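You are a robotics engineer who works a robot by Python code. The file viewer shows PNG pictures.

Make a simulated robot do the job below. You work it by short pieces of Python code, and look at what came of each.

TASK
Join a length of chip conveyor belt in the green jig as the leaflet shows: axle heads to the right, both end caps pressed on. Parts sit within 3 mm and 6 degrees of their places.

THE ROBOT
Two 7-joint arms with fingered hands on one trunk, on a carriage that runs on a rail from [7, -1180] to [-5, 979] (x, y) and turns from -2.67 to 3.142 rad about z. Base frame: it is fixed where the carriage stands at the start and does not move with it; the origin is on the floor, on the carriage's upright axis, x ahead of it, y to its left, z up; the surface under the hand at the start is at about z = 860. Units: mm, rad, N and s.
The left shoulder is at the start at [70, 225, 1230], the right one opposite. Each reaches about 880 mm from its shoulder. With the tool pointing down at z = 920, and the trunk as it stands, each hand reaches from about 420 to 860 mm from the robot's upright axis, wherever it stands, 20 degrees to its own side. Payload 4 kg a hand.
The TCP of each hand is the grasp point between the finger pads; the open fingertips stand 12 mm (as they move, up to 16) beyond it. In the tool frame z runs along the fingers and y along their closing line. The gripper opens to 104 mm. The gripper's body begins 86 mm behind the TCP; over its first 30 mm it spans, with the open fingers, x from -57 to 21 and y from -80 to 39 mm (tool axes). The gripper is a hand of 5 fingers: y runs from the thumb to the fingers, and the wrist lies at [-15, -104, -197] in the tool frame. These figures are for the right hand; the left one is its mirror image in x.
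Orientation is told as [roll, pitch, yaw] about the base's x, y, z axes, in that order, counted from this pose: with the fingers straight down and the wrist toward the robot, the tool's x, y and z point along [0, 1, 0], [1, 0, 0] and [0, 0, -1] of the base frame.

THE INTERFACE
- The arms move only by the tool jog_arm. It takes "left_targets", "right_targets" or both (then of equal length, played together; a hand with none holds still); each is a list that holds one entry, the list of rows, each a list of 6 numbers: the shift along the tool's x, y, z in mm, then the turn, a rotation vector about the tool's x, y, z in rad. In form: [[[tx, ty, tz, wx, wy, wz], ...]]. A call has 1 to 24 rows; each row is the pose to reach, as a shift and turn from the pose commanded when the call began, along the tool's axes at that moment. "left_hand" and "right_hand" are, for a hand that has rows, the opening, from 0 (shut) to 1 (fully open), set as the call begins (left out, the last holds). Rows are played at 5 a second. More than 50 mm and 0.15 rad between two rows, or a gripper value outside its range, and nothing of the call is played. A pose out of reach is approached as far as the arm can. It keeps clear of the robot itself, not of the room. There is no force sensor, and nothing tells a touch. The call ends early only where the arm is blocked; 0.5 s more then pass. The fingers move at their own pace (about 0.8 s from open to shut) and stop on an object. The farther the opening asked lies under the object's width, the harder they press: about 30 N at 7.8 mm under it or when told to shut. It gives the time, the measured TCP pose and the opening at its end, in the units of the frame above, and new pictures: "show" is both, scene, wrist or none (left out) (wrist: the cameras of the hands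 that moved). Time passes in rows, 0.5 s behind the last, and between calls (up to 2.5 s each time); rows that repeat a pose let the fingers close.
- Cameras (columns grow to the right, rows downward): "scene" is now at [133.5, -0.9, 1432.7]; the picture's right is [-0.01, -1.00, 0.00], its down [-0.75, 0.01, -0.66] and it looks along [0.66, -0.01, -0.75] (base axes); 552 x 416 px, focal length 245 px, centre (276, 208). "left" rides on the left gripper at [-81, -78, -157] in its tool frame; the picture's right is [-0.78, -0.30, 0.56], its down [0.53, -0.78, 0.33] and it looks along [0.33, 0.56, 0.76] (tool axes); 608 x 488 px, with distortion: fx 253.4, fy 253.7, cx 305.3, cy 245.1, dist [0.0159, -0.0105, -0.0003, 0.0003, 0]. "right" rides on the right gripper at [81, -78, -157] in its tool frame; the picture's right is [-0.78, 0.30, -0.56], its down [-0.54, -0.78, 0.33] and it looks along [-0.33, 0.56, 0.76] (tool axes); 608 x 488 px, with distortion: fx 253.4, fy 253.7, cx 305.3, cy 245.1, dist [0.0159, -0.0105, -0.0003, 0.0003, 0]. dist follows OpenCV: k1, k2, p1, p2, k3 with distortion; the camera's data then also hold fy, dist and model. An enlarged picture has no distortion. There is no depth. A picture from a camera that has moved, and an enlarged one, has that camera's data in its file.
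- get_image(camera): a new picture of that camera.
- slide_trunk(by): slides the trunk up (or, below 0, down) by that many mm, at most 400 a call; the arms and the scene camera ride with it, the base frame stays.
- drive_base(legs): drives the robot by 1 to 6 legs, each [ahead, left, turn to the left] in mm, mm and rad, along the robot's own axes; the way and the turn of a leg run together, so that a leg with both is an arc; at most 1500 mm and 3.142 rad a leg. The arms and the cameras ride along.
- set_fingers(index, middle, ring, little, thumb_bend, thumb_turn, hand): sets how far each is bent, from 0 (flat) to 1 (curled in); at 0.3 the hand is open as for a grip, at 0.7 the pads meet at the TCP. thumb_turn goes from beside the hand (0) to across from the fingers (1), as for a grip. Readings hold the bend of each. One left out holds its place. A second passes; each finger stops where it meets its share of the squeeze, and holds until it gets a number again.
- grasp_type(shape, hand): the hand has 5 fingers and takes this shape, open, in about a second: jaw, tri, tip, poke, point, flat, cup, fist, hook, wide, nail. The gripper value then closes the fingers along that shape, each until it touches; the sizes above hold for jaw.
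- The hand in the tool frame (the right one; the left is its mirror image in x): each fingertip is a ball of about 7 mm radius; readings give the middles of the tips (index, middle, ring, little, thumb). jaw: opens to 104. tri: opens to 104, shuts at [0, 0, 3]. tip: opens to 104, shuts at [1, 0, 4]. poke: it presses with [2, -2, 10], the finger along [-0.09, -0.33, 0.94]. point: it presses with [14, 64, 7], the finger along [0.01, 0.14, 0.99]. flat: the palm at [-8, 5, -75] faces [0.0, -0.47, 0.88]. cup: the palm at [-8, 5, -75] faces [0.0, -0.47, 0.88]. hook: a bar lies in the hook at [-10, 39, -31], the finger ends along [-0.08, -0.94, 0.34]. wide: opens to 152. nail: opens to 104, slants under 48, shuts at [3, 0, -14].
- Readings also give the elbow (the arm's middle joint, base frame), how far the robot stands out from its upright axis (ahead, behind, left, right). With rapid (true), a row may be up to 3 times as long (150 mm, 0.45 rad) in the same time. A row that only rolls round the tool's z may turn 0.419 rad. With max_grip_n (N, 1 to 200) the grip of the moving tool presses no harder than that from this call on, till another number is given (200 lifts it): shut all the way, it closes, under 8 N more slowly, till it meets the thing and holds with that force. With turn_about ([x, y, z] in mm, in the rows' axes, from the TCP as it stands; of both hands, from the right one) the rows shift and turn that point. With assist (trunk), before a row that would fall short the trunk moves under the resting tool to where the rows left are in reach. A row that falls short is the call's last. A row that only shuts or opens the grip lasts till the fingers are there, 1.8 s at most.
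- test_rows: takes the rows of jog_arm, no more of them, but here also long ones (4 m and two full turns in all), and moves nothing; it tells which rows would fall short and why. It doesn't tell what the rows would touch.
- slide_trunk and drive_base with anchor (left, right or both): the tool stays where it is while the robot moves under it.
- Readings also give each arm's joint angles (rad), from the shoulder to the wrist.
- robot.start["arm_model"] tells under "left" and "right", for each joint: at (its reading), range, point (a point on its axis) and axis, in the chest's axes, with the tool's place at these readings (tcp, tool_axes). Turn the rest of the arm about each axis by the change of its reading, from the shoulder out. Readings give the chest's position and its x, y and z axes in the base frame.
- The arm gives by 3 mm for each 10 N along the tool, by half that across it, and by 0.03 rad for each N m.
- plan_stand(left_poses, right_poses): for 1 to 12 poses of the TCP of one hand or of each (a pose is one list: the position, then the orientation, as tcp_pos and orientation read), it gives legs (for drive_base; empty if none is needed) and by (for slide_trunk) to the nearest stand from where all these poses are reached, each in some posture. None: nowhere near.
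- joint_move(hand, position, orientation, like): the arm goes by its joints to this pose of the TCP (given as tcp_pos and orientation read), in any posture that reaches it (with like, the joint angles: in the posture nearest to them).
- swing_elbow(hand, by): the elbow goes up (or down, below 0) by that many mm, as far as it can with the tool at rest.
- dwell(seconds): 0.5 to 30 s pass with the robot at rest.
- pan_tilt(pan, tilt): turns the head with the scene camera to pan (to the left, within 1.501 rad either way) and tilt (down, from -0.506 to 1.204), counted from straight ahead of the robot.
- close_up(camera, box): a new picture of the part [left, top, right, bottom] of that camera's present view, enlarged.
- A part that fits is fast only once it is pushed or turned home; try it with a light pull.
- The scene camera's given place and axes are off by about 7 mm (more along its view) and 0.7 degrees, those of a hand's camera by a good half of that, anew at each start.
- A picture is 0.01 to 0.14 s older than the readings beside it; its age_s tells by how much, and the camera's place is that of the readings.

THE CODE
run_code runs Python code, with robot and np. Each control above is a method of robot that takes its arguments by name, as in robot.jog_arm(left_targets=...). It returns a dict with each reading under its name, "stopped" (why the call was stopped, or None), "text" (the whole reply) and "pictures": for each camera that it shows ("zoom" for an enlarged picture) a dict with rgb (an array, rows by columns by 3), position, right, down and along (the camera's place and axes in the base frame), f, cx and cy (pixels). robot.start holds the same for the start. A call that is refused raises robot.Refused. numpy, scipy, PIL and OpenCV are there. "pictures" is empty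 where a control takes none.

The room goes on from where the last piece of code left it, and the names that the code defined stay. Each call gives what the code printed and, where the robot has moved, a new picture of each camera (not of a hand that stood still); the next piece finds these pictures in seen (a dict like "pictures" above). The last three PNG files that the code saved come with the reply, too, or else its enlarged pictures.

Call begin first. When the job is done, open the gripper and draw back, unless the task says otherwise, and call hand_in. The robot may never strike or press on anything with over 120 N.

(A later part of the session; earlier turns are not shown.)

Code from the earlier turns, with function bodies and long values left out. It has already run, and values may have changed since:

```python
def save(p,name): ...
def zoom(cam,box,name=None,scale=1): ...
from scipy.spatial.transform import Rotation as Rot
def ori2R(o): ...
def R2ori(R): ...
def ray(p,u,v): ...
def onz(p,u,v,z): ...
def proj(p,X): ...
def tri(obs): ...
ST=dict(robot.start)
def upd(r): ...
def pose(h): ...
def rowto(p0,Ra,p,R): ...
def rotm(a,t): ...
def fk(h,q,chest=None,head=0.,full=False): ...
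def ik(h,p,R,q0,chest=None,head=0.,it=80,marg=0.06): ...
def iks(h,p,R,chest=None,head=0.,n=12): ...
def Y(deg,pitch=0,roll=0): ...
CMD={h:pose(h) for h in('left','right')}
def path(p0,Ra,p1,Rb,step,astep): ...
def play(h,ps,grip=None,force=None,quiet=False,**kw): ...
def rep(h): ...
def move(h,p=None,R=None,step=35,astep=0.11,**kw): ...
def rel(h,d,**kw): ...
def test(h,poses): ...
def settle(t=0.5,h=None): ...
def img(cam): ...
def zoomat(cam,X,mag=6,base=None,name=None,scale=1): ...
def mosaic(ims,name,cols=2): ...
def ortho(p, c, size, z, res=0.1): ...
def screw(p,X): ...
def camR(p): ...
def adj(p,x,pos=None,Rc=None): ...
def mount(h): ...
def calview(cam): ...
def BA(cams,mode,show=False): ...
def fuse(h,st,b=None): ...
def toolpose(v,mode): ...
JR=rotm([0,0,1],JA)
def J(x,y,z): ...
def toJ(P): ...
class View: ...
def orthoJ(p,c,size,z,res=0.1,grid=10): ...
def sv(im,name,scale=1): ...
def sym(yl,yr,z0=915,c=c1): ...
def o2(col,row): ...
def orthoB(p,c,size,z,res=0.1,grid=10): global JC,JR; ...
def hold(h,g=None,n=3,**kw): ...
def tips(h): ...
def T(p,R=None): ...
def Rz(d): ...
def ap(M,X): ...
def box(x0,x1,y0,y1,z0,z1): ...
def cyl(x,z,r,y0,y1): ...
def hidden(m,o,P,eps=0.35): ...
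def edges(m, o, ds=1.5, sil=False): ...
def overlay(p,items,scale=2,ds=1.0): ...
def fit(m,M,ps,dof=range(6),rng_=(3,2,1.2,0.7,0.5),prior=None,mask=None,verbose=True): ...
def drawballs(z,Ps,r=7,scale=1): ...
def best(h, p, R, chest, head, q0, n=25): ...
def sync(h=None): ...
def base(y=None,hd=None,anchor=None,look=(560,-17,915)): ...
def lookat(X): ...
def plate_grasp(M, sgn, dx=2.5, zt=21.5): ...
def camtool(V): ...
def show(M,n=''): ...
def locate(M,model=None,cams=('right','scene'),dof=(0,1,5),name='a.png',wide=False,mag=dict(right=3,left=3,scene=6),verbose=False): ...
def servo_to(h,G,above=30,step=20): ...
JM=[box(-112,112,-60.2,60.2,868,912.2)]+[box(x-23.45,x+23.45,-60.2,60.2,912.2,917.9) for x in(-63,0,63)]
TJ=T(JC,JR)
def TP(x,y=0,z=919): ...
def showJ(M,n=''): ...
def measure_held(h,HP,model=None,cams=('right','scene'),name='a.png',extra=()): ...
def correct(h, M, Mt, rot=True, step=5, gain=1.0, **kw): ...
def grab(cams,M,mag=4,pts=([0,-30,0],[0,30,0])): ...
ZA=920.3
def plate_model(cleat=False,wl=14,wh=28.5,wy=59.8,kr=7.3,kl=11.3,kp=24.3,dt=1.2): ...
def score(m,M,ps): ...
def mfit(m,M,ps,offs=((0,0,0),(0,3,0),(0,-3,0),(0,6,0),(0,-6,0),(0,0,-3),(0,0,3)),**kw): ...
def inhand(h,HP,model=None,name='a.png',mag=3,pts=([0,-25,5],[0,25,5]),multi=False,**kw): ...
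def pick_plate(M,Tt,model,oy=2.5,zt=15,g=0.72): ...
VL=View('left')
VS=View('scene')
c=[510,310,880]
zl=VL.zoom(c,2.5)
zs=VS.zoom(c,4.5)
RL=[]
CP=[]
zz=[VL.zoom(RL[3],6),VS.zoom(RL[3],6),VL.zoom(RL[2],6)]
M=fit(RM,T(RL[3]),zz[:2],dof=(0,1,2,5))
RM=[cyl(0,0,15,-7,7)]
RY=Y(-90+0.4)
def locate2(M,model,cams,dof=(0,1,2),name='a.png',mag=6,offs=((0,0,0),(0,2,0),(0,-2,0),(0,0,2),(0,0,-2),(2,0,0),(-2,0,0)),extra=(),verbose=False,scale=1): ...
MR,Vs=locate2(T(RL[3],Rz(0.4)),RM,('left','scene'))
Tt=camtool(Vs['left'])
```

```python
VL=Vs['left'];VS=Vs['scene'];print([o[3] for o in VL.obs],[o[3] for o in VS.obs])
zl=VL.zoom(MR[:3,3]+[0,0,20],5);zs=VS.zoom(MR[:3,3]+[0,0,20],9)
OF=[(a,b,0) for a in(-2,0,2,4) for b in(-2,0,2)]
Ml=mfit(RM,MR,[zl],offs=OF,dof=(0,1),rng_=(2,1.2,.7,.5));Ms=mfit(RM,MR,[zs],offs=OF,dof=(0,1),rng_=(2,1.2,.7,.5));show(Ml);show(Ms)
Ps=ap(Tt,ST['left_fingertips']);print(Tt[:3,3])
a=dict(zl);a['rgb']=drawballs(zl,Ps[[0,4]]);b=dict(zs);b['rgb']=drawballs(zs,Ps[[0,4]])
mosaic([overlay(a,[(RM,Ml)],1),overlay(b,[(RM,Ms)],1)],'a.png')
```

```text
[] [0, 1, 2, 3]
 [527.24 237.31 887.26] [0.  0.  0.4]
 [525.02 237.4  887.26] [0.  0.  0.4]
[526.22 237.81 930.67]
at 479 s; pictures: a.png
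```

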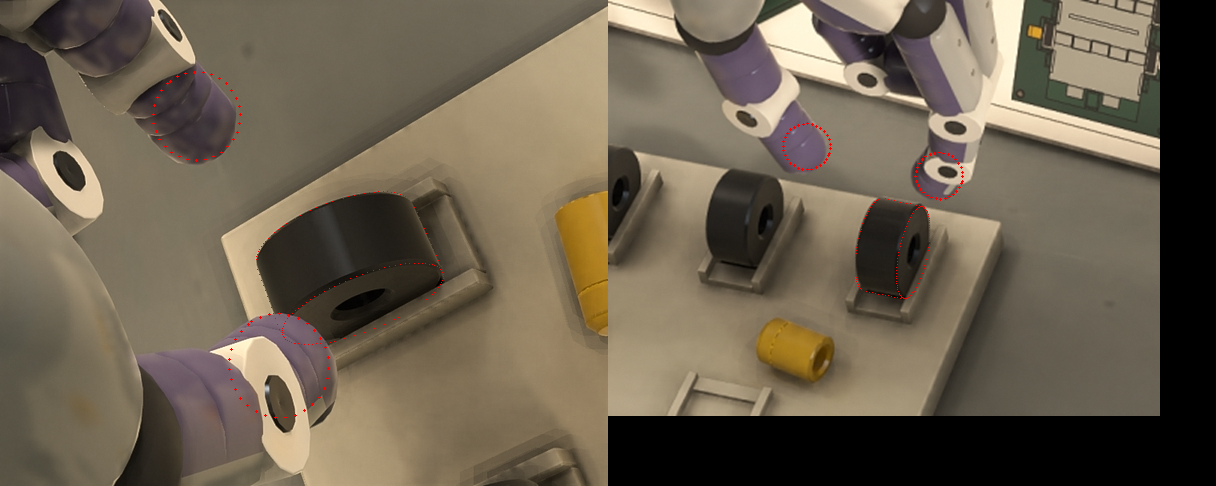

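```python
def pick_roller(Ml,Tt,zc=887):
    tgt=np.array([Ml[0,3]-0.2,Ml[1,3],zc+14.0]);d=tgt-Tt[:3,3];print(d)
    rel('left',d*[1,1,0],quiet=True);rel('left',d*[0,0,1],step=6,quiet=True)
    hold('left',0.03,8,force=6);tips('left');rep('left')
    rel('left',[0,0,14],step=3);settle(1);tips('left')
    return np.linalg.inv(T(tgt,Tt[:3,:3]))@T([Ml[0,3],Ml[1,3],zc],Ml[:3,:3])
HR=pick_roller(Ml,Tt)
M,Vs=locate2(lambda Vs:camtool(Vs['left'])@HR,RM,('left',),dof=(0,1,3,5),name=None)
Tt=camtool(Vs['left']);show(np.linalg.inv(Tt)@M)
zl=Vs['left'].zoom(M[:3,3],5);VS=View('scene');zs=VS.zoom(M[:3,3],9)
mosaic([overlay(zl,[(RM,M)],1),overlay(zs,[(RM,M)],1)],'a.png')
```

```text
[  0.81  -0.51 -29.67]
tip gap 10.4 bend [0.67, 1.0, 1.0, 1.0, 0.64, 1.0] [[-2.2, 10.3, 3.5], [9.0, -2.0, -57.8], [25.9, -5.7, -65.0], [36.3, -5.1, -70.2], [0.3, -16.1, 3.7]]
left t 483.6 p [527.7 237.9 902.3] ori [  0.23   0.06 -89.5 ] err [0.89 0.41 1.97] [ 0.06 -0.23  0.1 ] gap 10.4 elb [277.3, 493.9, 1207.7]
left t 485.1 p [527.9 238.  914.8] ori [  0.23   0.06 -89.5 ] err [1.09 0.51 0.47] [ 0.06 -0.23  0.1 ] gap 10.3 elb [275.5, 494.7, 1215.1]
tip gap 10.3 bend [0.67, 1.0, 1.0, 1.0, 0.64, 1.0] [[-2.2, 10.3, 3.5], [9.5, -1.3, -58.7], [24.8, -4.4, -65.1], [37.3, -4.5, -70.9], [0.3, -16.1, 3.7]]
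score 0.097 [528.35 239.27 898.73] [-1.86 -0.    0.36]
 [ 0.84 -1.95 16.  ] [178.08  -0.14   0.07]
scene screws [0, 1, 2, 3] corr [-0.76  1.15  0.2   1.32  0.52 -0.44] res [-0.04 -0.05 -0.01 -0.01  0.07 -0.04 -0.02  0.1 ]
at 486 s; pictures: scene, left, a.png
```

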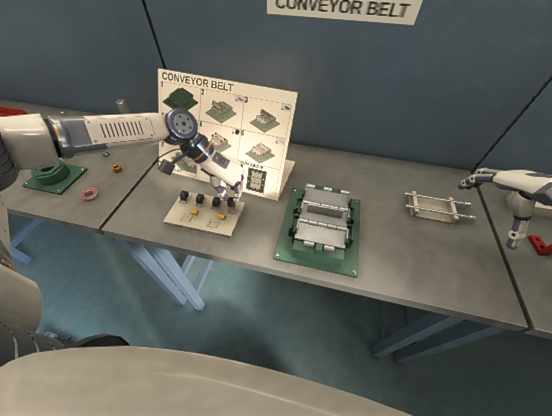

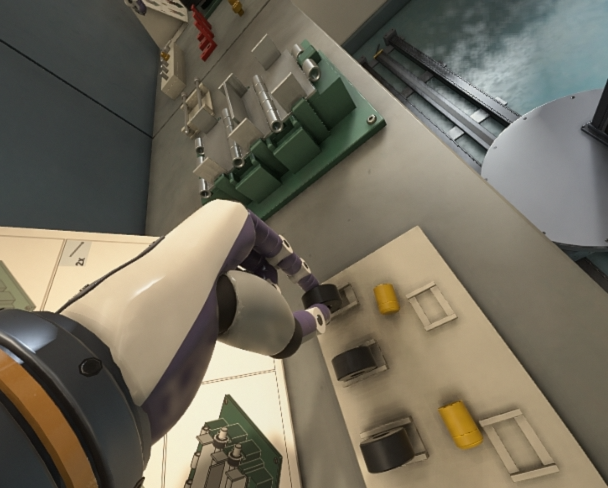

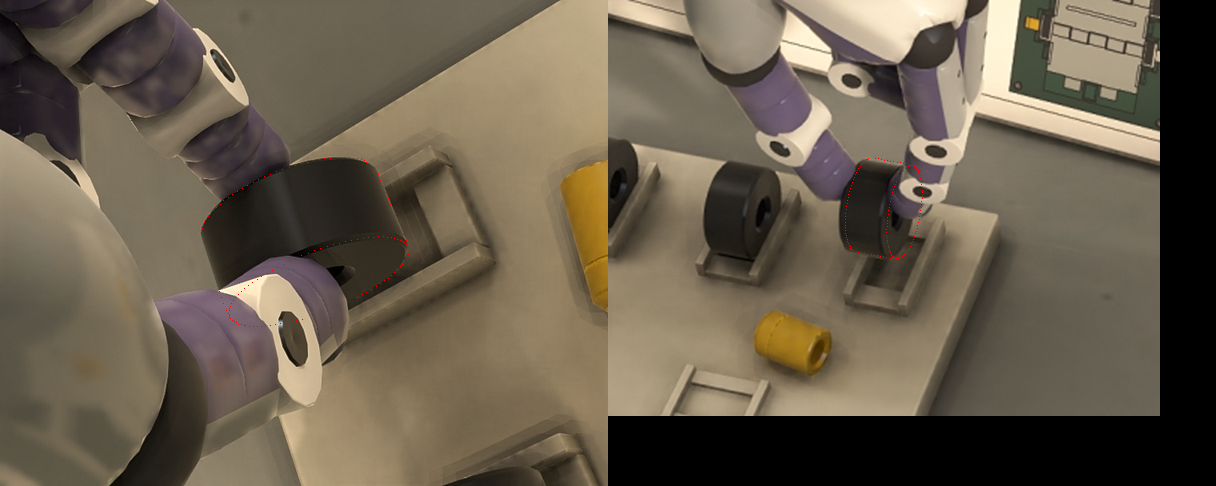

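```python
upd(robot.grasp_type(shape='tip',hand='right'))
move('right',[440,-205,1000],Y(0),grip=0.3,quiet=True);move('right',[430,-200,955],Y(0),quiet=True)
HR=T([0.6,-2.4,15],np.diag([1.,-1,-1]))
def TRo(x,y,z): return T(J(x,y,z),JR)
def held_roller(HR,cams=('left','right','scene'),name='a.png',dof=(0,1,2,3,5)):
    Vs={c:View(c,verbose=False) for c in cams};Tt=camtool(Vs['left']);M=Tt@HR
    ps=[V.zoom(M[:3,3],6 if c!='scene' else 9) for c,V in Vs.items()]
    M=mfit(RM,M,ps,offs=((0,0,0),(0,1.5,0),(0,-1.5,0),(0,0,1.5),(0,0,-1.5),(1.5,0,0),(-1.5,0,0)),dof=dof,rng_=(1.5,1,0.7,0.5))
    a=JR.T@M[:3,1];a*=np.sign(a[1]);M[:3,:3]=JR@Rot.from_rotvec(np.cross([0,1,0],a)).as_matrix()
    showJ(M,'screws %s score %.3f'%([len(V.obs) for V in Vs.values()],score(RM,M,ps)))
    if name: mosaic([overlay(z,[(RM,M),(JM,TJ)],1) for z in ps],name)
    return M,np.linalg.inv(Tt)@M,Vs
def carry_roller(x,y):
    p=CMD['left'][0];move('left',[p[0]-10,p[1],1000],step=15,quiet=True)
    g=J(x,y,ZA+25)-RY@HR[:3,3]
    move('left',[g[0],g[1],1000],RY,step=25,quiet=True);move('left',g,step=10,quiet=True);settle()
lookat((520,-17,915))
carry_roller(31.5,-68.1)
M,HR,Vs=held_roller(HR);show(HR)
```

```text
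screws [1, 1, 3] score 0.111 in jig [ 31.   -68.02 946.  ] [-0.09  0.    0.5 ]
 [ 0.58 -2.32 15.31] [179.86  -0.16  -0.56]
at 498 s; pictures: scene, right, left, a.png
```

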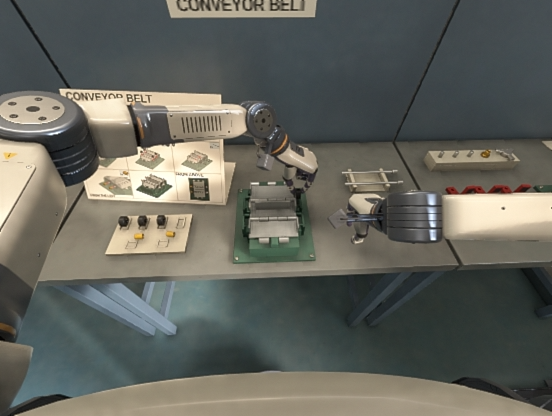

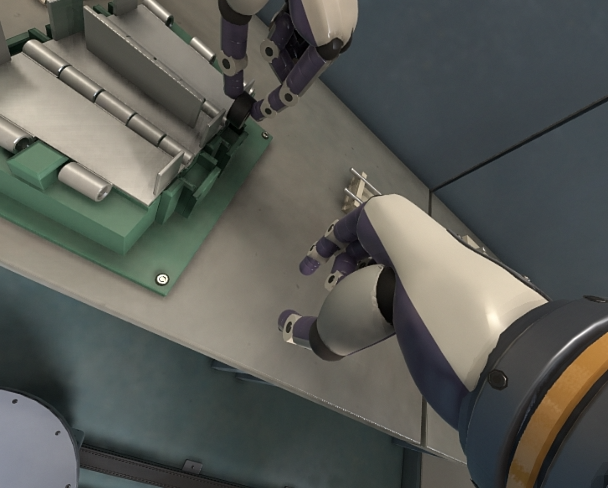

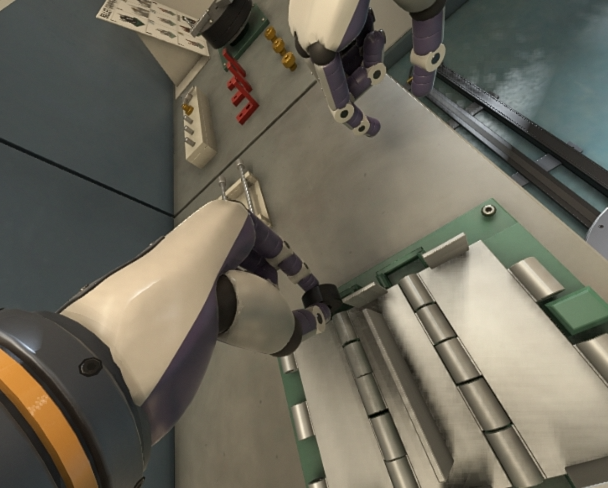

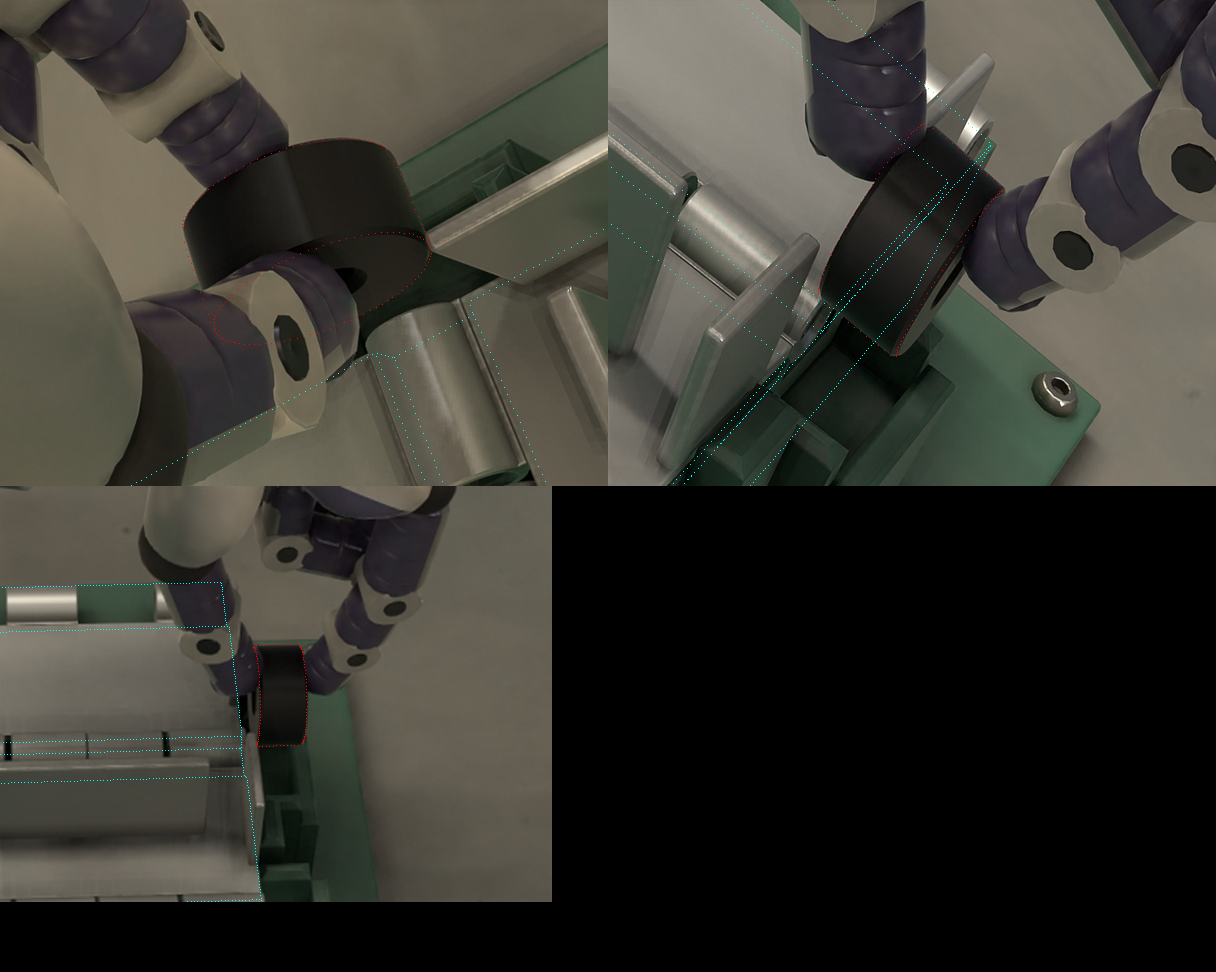

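```python
def lower_roller(M,x,y,levels=(12,5)):
    global HR
    for dz in levels:
        correct('left',M,TRo(x,y,ZA+dz),rot=False,step=2.5,quiet=True);settle()
        M,HR,Vs=held_roller(HR)
    return M,Vs
M,Vs=lower_roller(M,31.5,-67.9)
```

```text
screws [1, 1, 3] score 0.111 in jig [ 31.99 -67.91 931.18] [-3.08 -0.09 -3.31]
screws [1, 1, 4] score 0.099 in jig [ 31.12 -68.25 925.71] [-0.7  -0.02 -2.62]
at 501 s; pictures: scene, left, a.png
```

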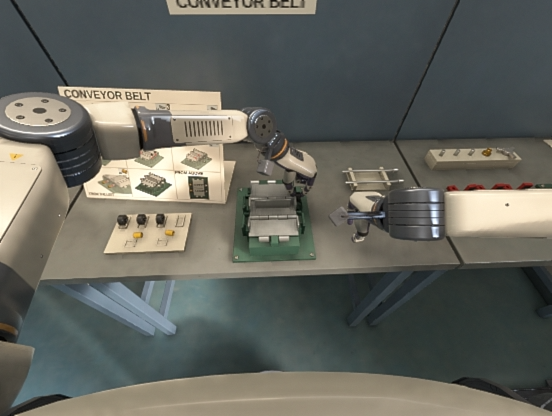

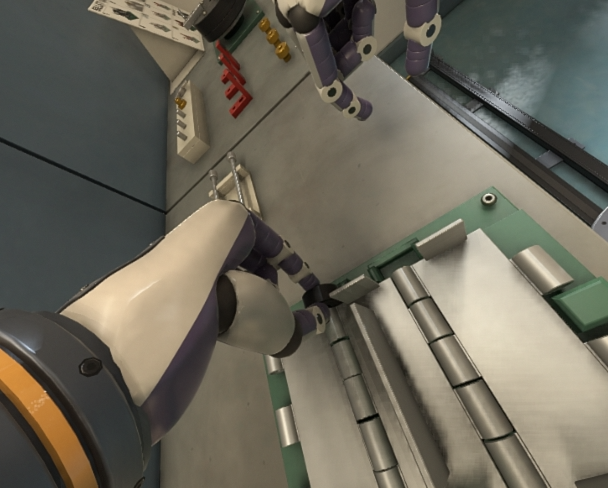

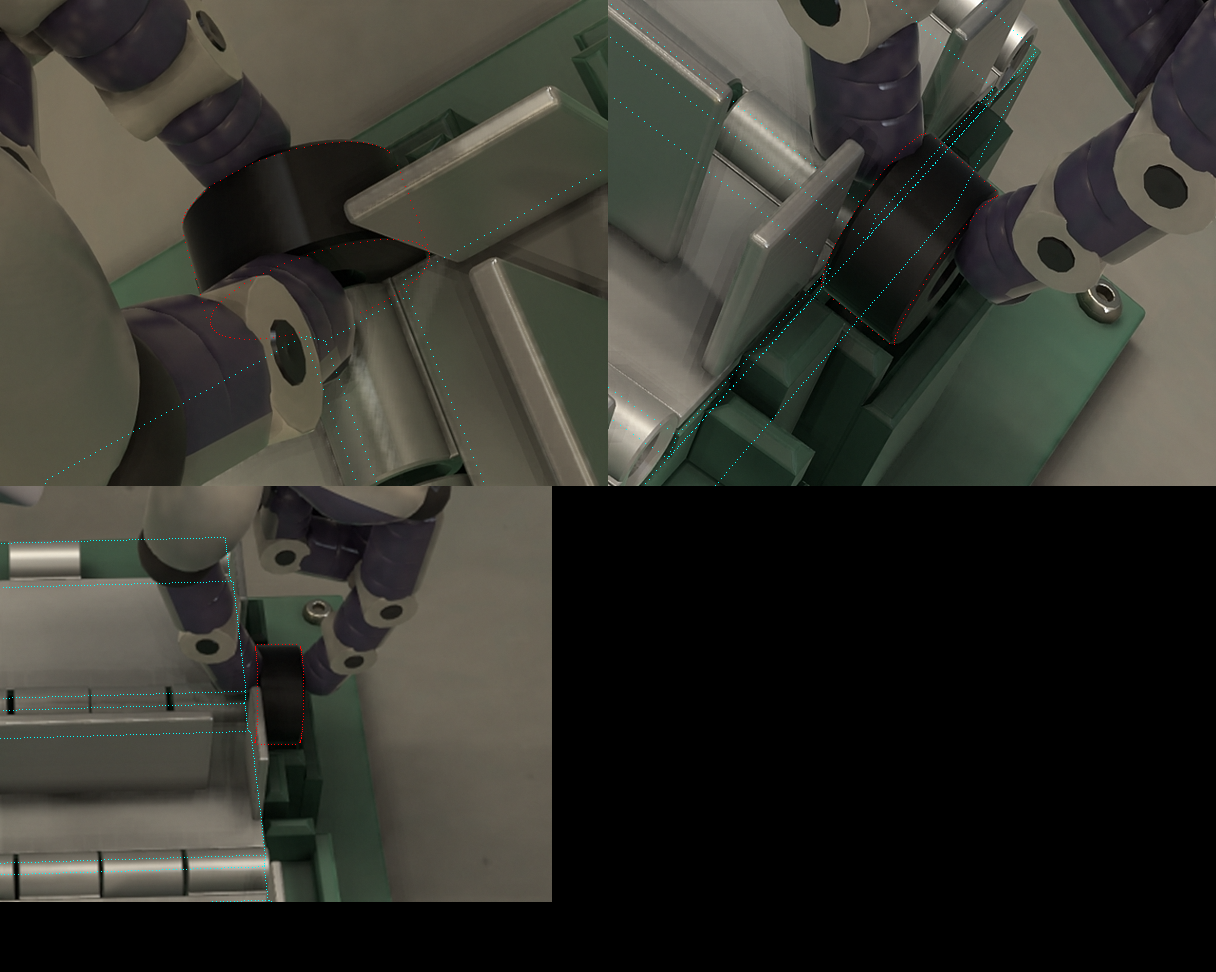

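```python
def release_roller(x,y):
    hold('left',0.2,5,force=6);rel('left',[0,0,45],step=8,quiet=True);settle()
    Vs={c:View(c,verbose=False) for c in('left','right','scene')};M=TRo(x,y,ZA)
    ps=[V.zoom(M[:3,3],6 if c!='scene' else 9) for c,V in Vs.items()]
    M1=mfit(RM,M,ps,offs=((0,0,0),(0,0,2),(0,0,4)),dof=(0,1,2,3,5),rng_=(1.5,1,0.7,0.5));showJ(M1)
    mosaic([overlay(z,[(RM,M1)],1) for z in ps],'a.png');return M1
rel('left',[0.3,0.3,-1.5],step=1,quiet=True)
R1=release_roller(31.5,-67.9)
```

```text
in jig [ 31.24 -67.4  919.68] [ 2.75 -0.05  0.75]
at 506 s; pictures: scene, left, a.png
```

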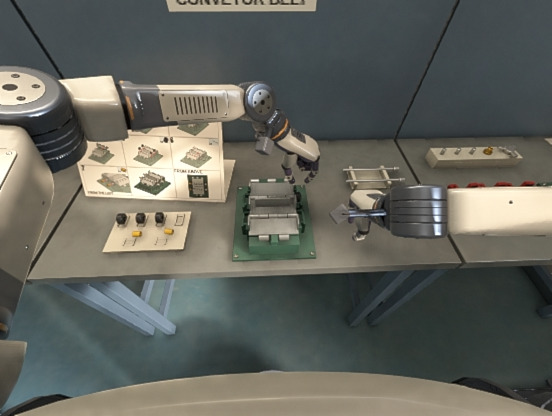

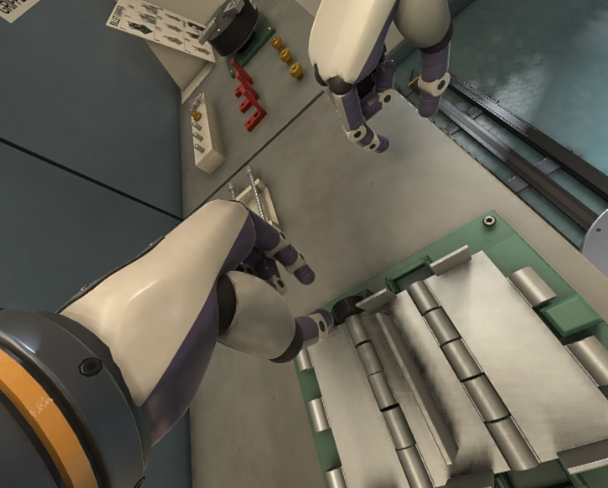

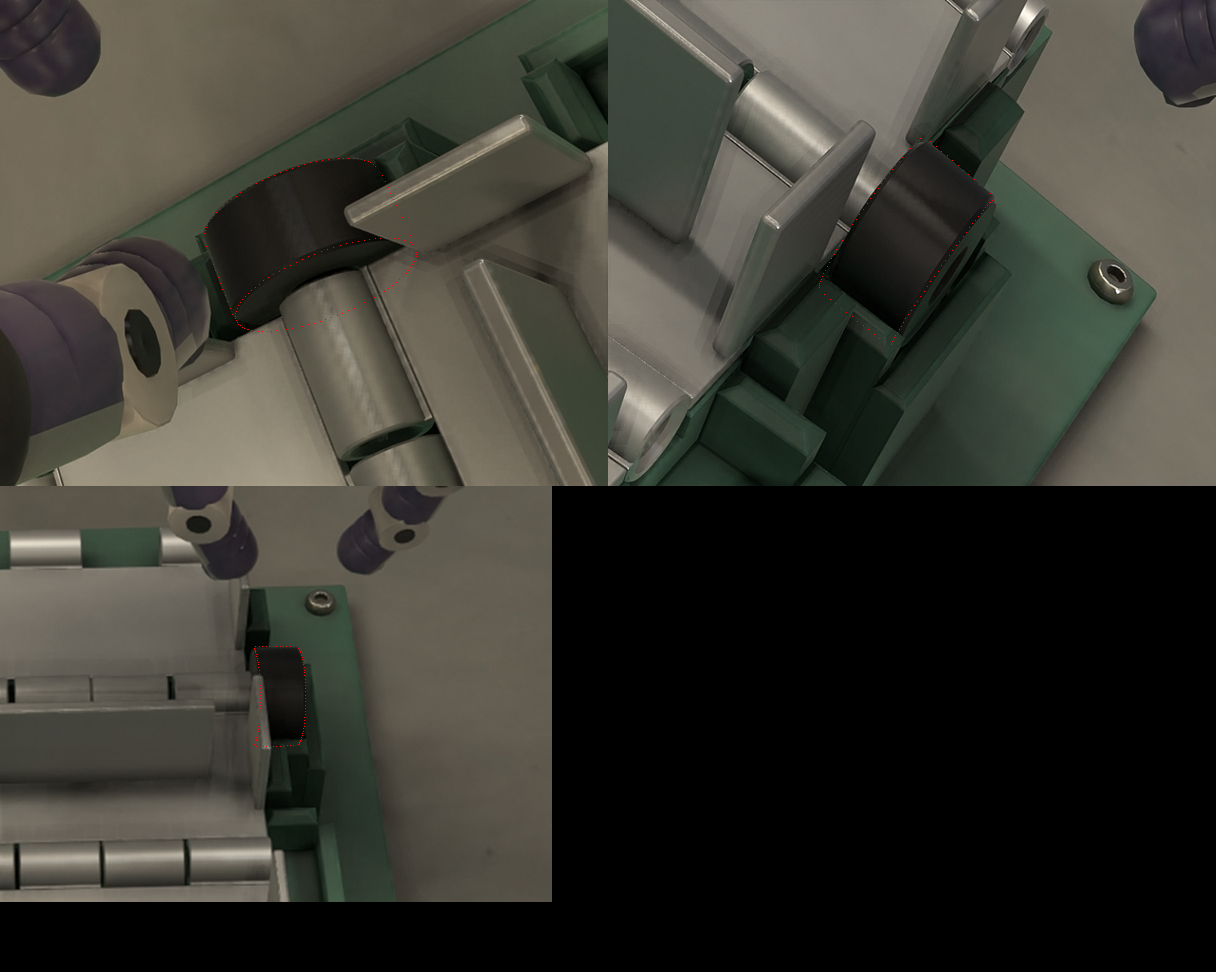

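```python
def fetch_roller(X):
    global HR
    p=CMD['left'][0];move('left',[p[0],p[1],1005],RY,quiet=True)
    move('left',[X[0]-5,X[1],1005],RY,grip=0.27,quiet=True);move('left',[X[0],X[1],930],step=15,quiet=True);settle()
    VL=View('left',verbose=False);zl=VL.zoom(np.array([X[0],X[1],887]),6);Tt=camtool(VL)
    Ml=mfit(RM,T([X[0]+1,X[1],887.2],Rz(0.4)),[zl],offs=[(a,b,0) for a in(-2,0,2) for b in(-2,0,2)],dof=(0,1),rng_=(2,1.2,.7,.5));s=score(RM,Ml,[zl]);show(Ml,'score %.3f'%s)
    o1=overlay(zl,[(RM,Ml)],1);sv(o1,'b.png')
    assert s>0.09 and np.linalg.norm(Ml[:2,3]-X[:2])<3.5
    pick_roller(Ml,Tt);assert 7<ST['left_finger_gap']<15
    HR=T([0.6,-2.3,15.2],np.diag([1.,-1,-1]))
    VL=View('left',False);Tt=camtool(VL);M=Tt@HR;zl=VL.zoom(M[:3,3],6);M=mfit(RM,M,[zl],offs=((0,0,0),(0,2,0),(0,-2,0)),dof=(0,1,5),rng_=(2,1.2,.7,.5));show(np.linalg.inv(Tt)@M,'in hand')
    mosaic([o1,overlay(zl,[(RM,M)],1)],'b.png')
fetch_roller(RL[2])
carry_roller(-31.5,-68)
M,HR,Vs=held_roller(HR);show(HR)
```

```text
score 0.110 [528.06 288.02 887.2 ] [0.  0.  0.4]
[  0.49   0.11 -29.93]
tip gap 8.9 bend [0.65, 1.0, 1.0, 1.0, 0.67, 1.0] [[-0.6, 12.5, 4.0], [7.8, -1.7, -57.9], [24.3, -5.2, -65.2], [36.7, -6.2, -69.6], [-0.2, -11.7, 3.8]]
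left t 515.4 p [525.6 288.8 901.9] ori [  0.17   0.06 -89.32] err [-0.93  0.83  1.83] [ 0.06 -0.17  0.28] gap 8.9 elb [258.0, 507.2, 1200.2]
left t 516.7 p [528.2 288.4 915.4] ori [  0.17   0.06 -89.32] err [1.67 0.43 1.33] [ 0.06 -0.17  0.28] gap 9.5 elb [257.0, 509.4, 1206.6]
tip gap 9.5 bend [0.65, 1.0, 1.0, 1.0, 0.67, 1.0] [[-0.6, 12.5, 4.0], [7.8, -1.7, -57.9], [24.3, -5.2, -65.2], [37.7, -6.7, -69.6], [-0.2, -11.7, 3.8]]
in hand [ 0.7  -0.88 15.2 ] [-180.     -0.     -0.05]
screws [1, 1, 3] score 0.109 in jig [-32.28 -69.37 945.06] [-0.98 -0.01 -0.81]
 [ 1.02 -0.27 16.54] [178.91  -0.1    0.91]
at 525 s; pictures: scene, left, b.png, a.png
```

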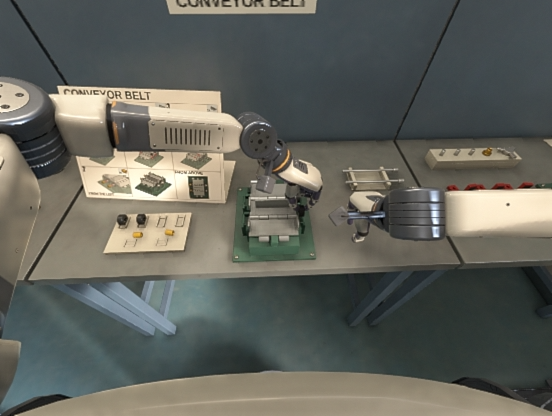

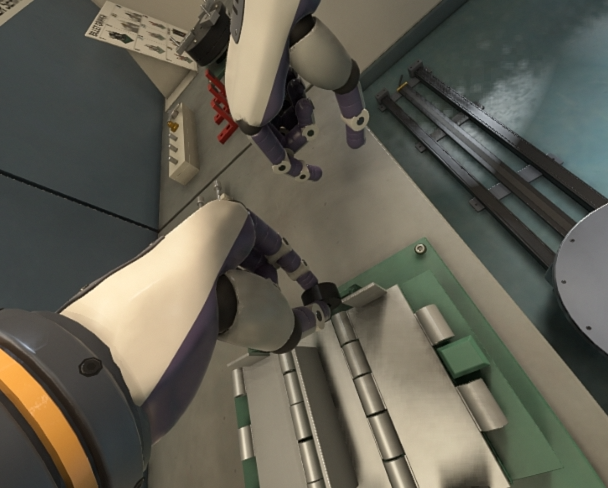

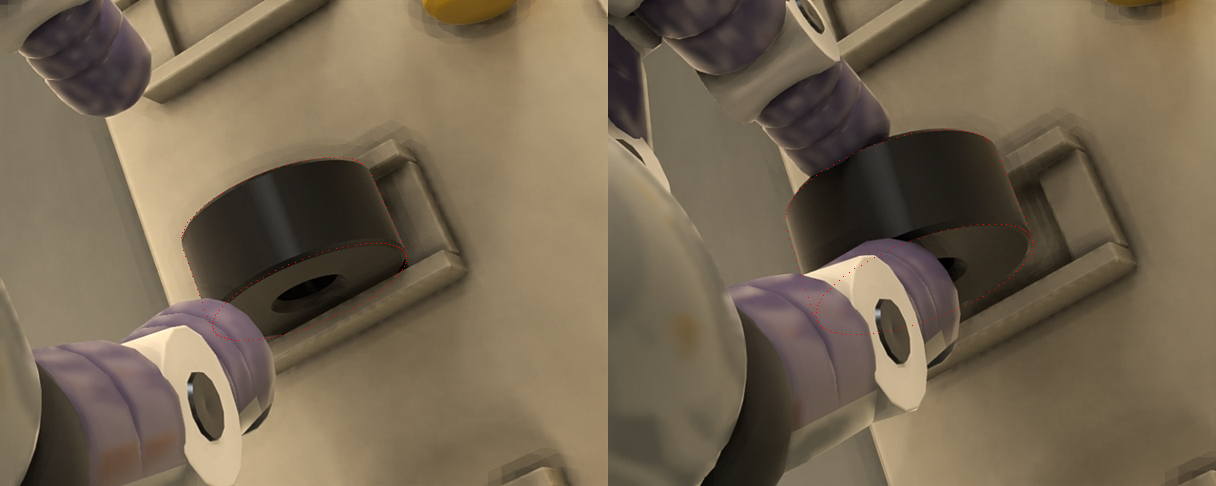

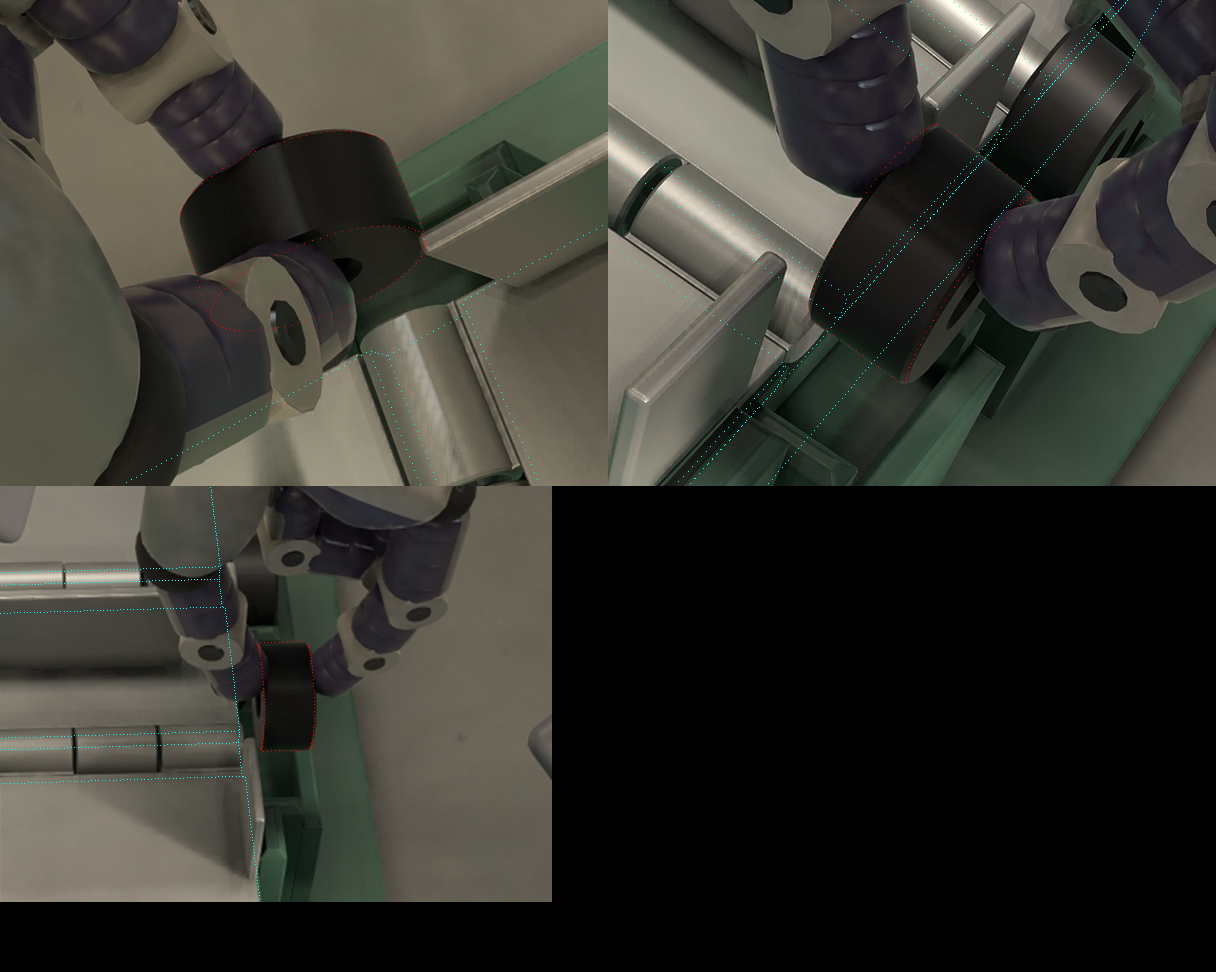

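```python
def place_roller(M,x,y,levels=(20,11,4)):
    M,Vs=lower_roller(M,x,y,levels)
    e=toJ(M[:3,3])-[x,y,ZA];print('err',e)
    if abs(e[0])<1.2 and abs(e[1])<0.9 and e[2]<6: return release_roller(x,y)
R2=place_roller(M,-31.5,-67.9)
```

```text
screws [1, 1, 3] score 0.107 in jig [-30.59 -68.34 940.74] [-0.81 -0.01 -0.95]
screws [1, 1, 3] score 0.100 in jig [-31.64 -67.88 931.44] [-1.4  -0.01 -1.02]
screws [1, 1, 3] score 0.095 in jig [-31.85 -68.39 923.93] [-1.43 -0.03 -2.71]
err [-0.35 -0.49  3.63]
 in jig [-31.26 -67.58 920.46] [ 0.76 -0.01  1.05]
at 533 s; pictures: scene, left, a.png
```

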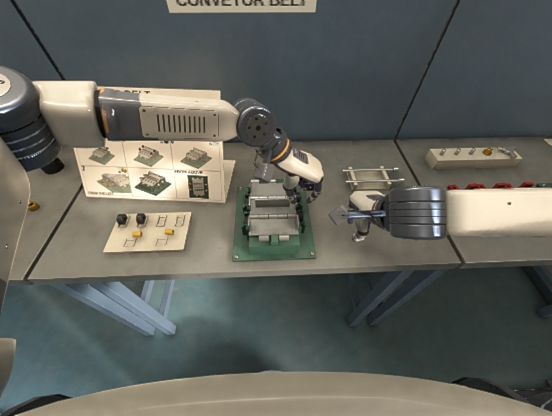

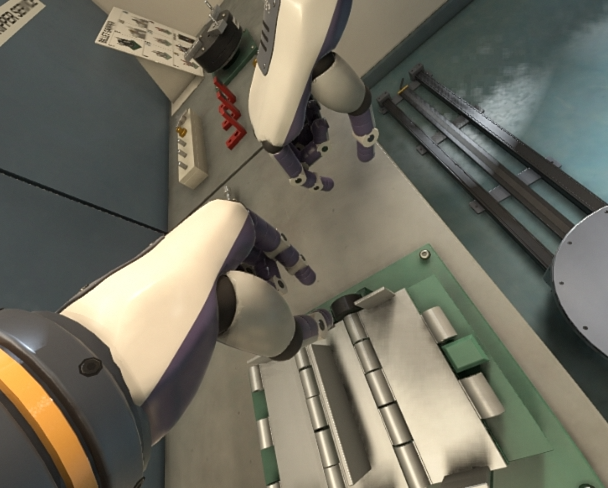

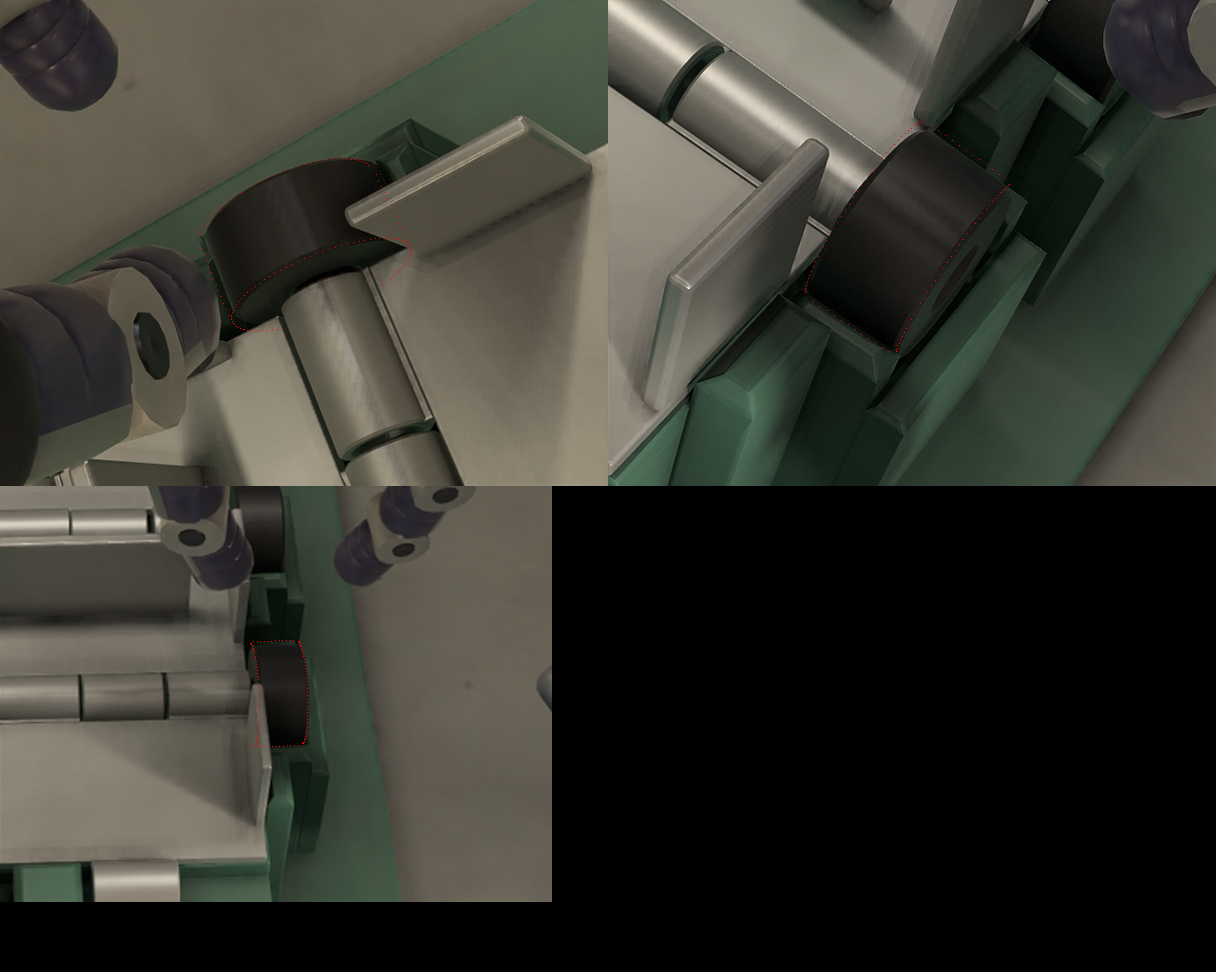

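```python
fetch_roller(RL[1])
rel('right',[0,0,40],quiet=True)
test('right',[([410,-70,995],Y(0))])
move('right',[410,-70,995],Y(0))
carry_roller(31.5,68)
M,HR,Vs=held_roller(HR);show(HR)
```

```text
score 0.109 [526.83 338.36 887.2 ] [0.  0.  0.4]
[  1.44  -0.29 -29.16]
tip gap 10.9 bend [0.66, 1.0, 1.0, 1.0, 0.65, 1.0] [[-1.2, 10.6, 3.9], [8.4, -1.8, -57.6], [25.3, -5.4, -66.1], [36.5, -5.4, -70.3], [-0.4, -13.4, 1.6]]
left t 543.7 p [526.9 337.1 901.7] ori [  0.17   0.06 -89.32] err [-0.03 -0.57  0.86] [ 0.06 -0.17  0.28] gap 10.9 elb [245.1, 514.9, 1194.3]
left t 545.1 p [527.5 337.9 916.1] ori [  0.17   0.06 -89.44] err [0.57 0.23 1.26] [ 0.06 -0.17  0.16] gap 10.9 elb [243.3, 517.0, 1197.6]
tip gap 10.9 bend [0.66, 1.0, 1.0, 1.0, 0.65, 1.0] [[-1.2, 10.6, 3.9], [8.4, -1.8, -57.6], [24.8, -4.4, -65.8], [37.0, -5.1, -69.9], [-0.4, -13.4, 1.6]]
in hand [ 0.51 -1.39 15.2 ] [179.99   0.     1.95]
every row is in reach
right fingertips at the last pose, as now bent (base frame): [[433.0, -69.0, 991.0], [406.0, -78.0, 1042.0], [403.0, -94.0, 1050.0], [402.0, -105.0, 1057.0], [386.0, -69.0, 992.0]]
right t 549.0 p [411.3 -68.  995.6] ori [-0.06 -0.23  0.  ] err [1.3 2.  0.6] [-0.06 -0.23 -0.  ] gap 31.4 elb [363.8, -393.2, 1246.8]
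screws [2, 2, 2] score 0.115 in jig [ 31.18  67.95 944.66] [ 0.42  0.   -0.65]
 [ 0.64 -1.2  16.06] [-179.69   -0.13    0.73]
at 555 s; pictures: scene, right, left, b.png, a.png
```

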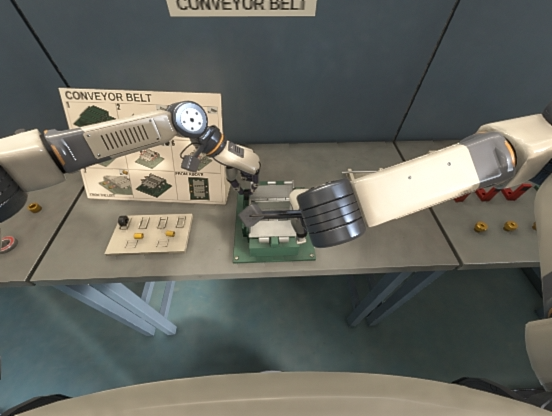

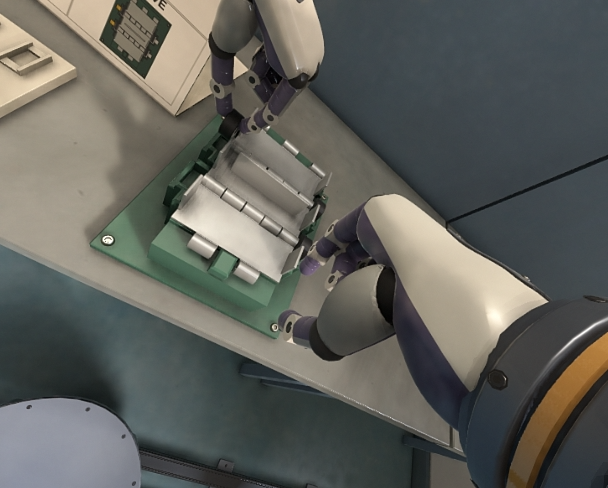

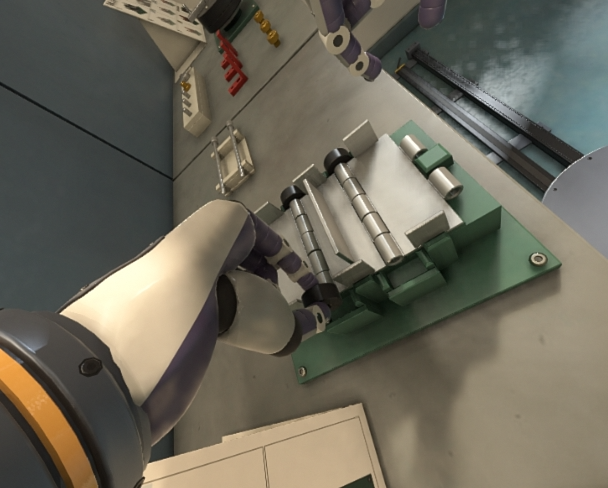

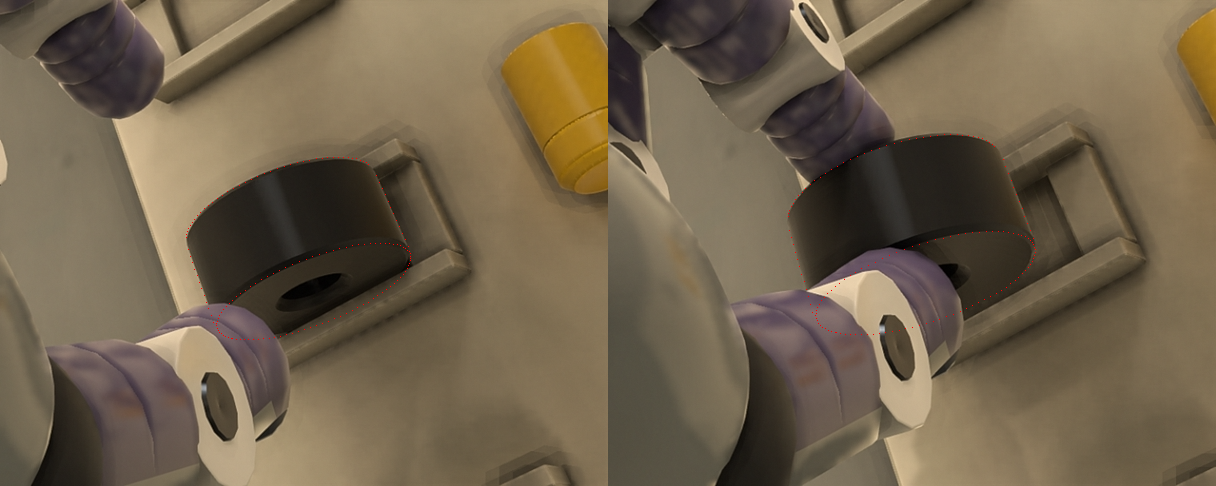

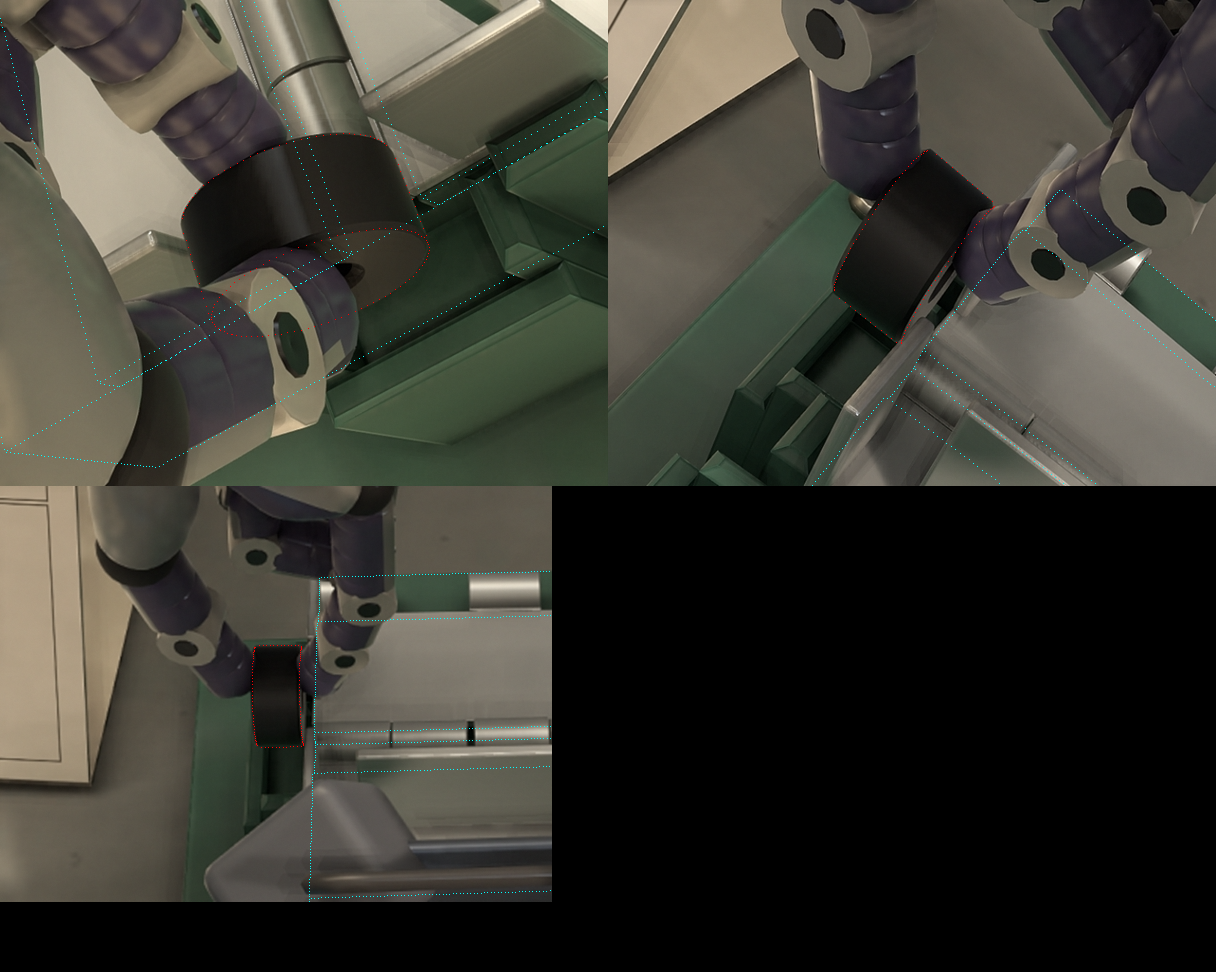

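```python
R3=place_roller(M,31.5,67.9,levels=(12,4))
```

```text
screws [2, 2, 2] score 0.107 in jig [ 31.26  67.74 933.75] [ 0.47  0.   -0.88]
screws [2, 2, 2] score 0.114 in jig [ 31.54  67.76 923.89] [ 0.32  0.   -0.96]
err [ 0.04 -0.14  3.59]
 in jig [ 31.68  67.44 918.84] [-0.04 -0.    0.26]
at 563 s; pictures: scene, left, a.png
```

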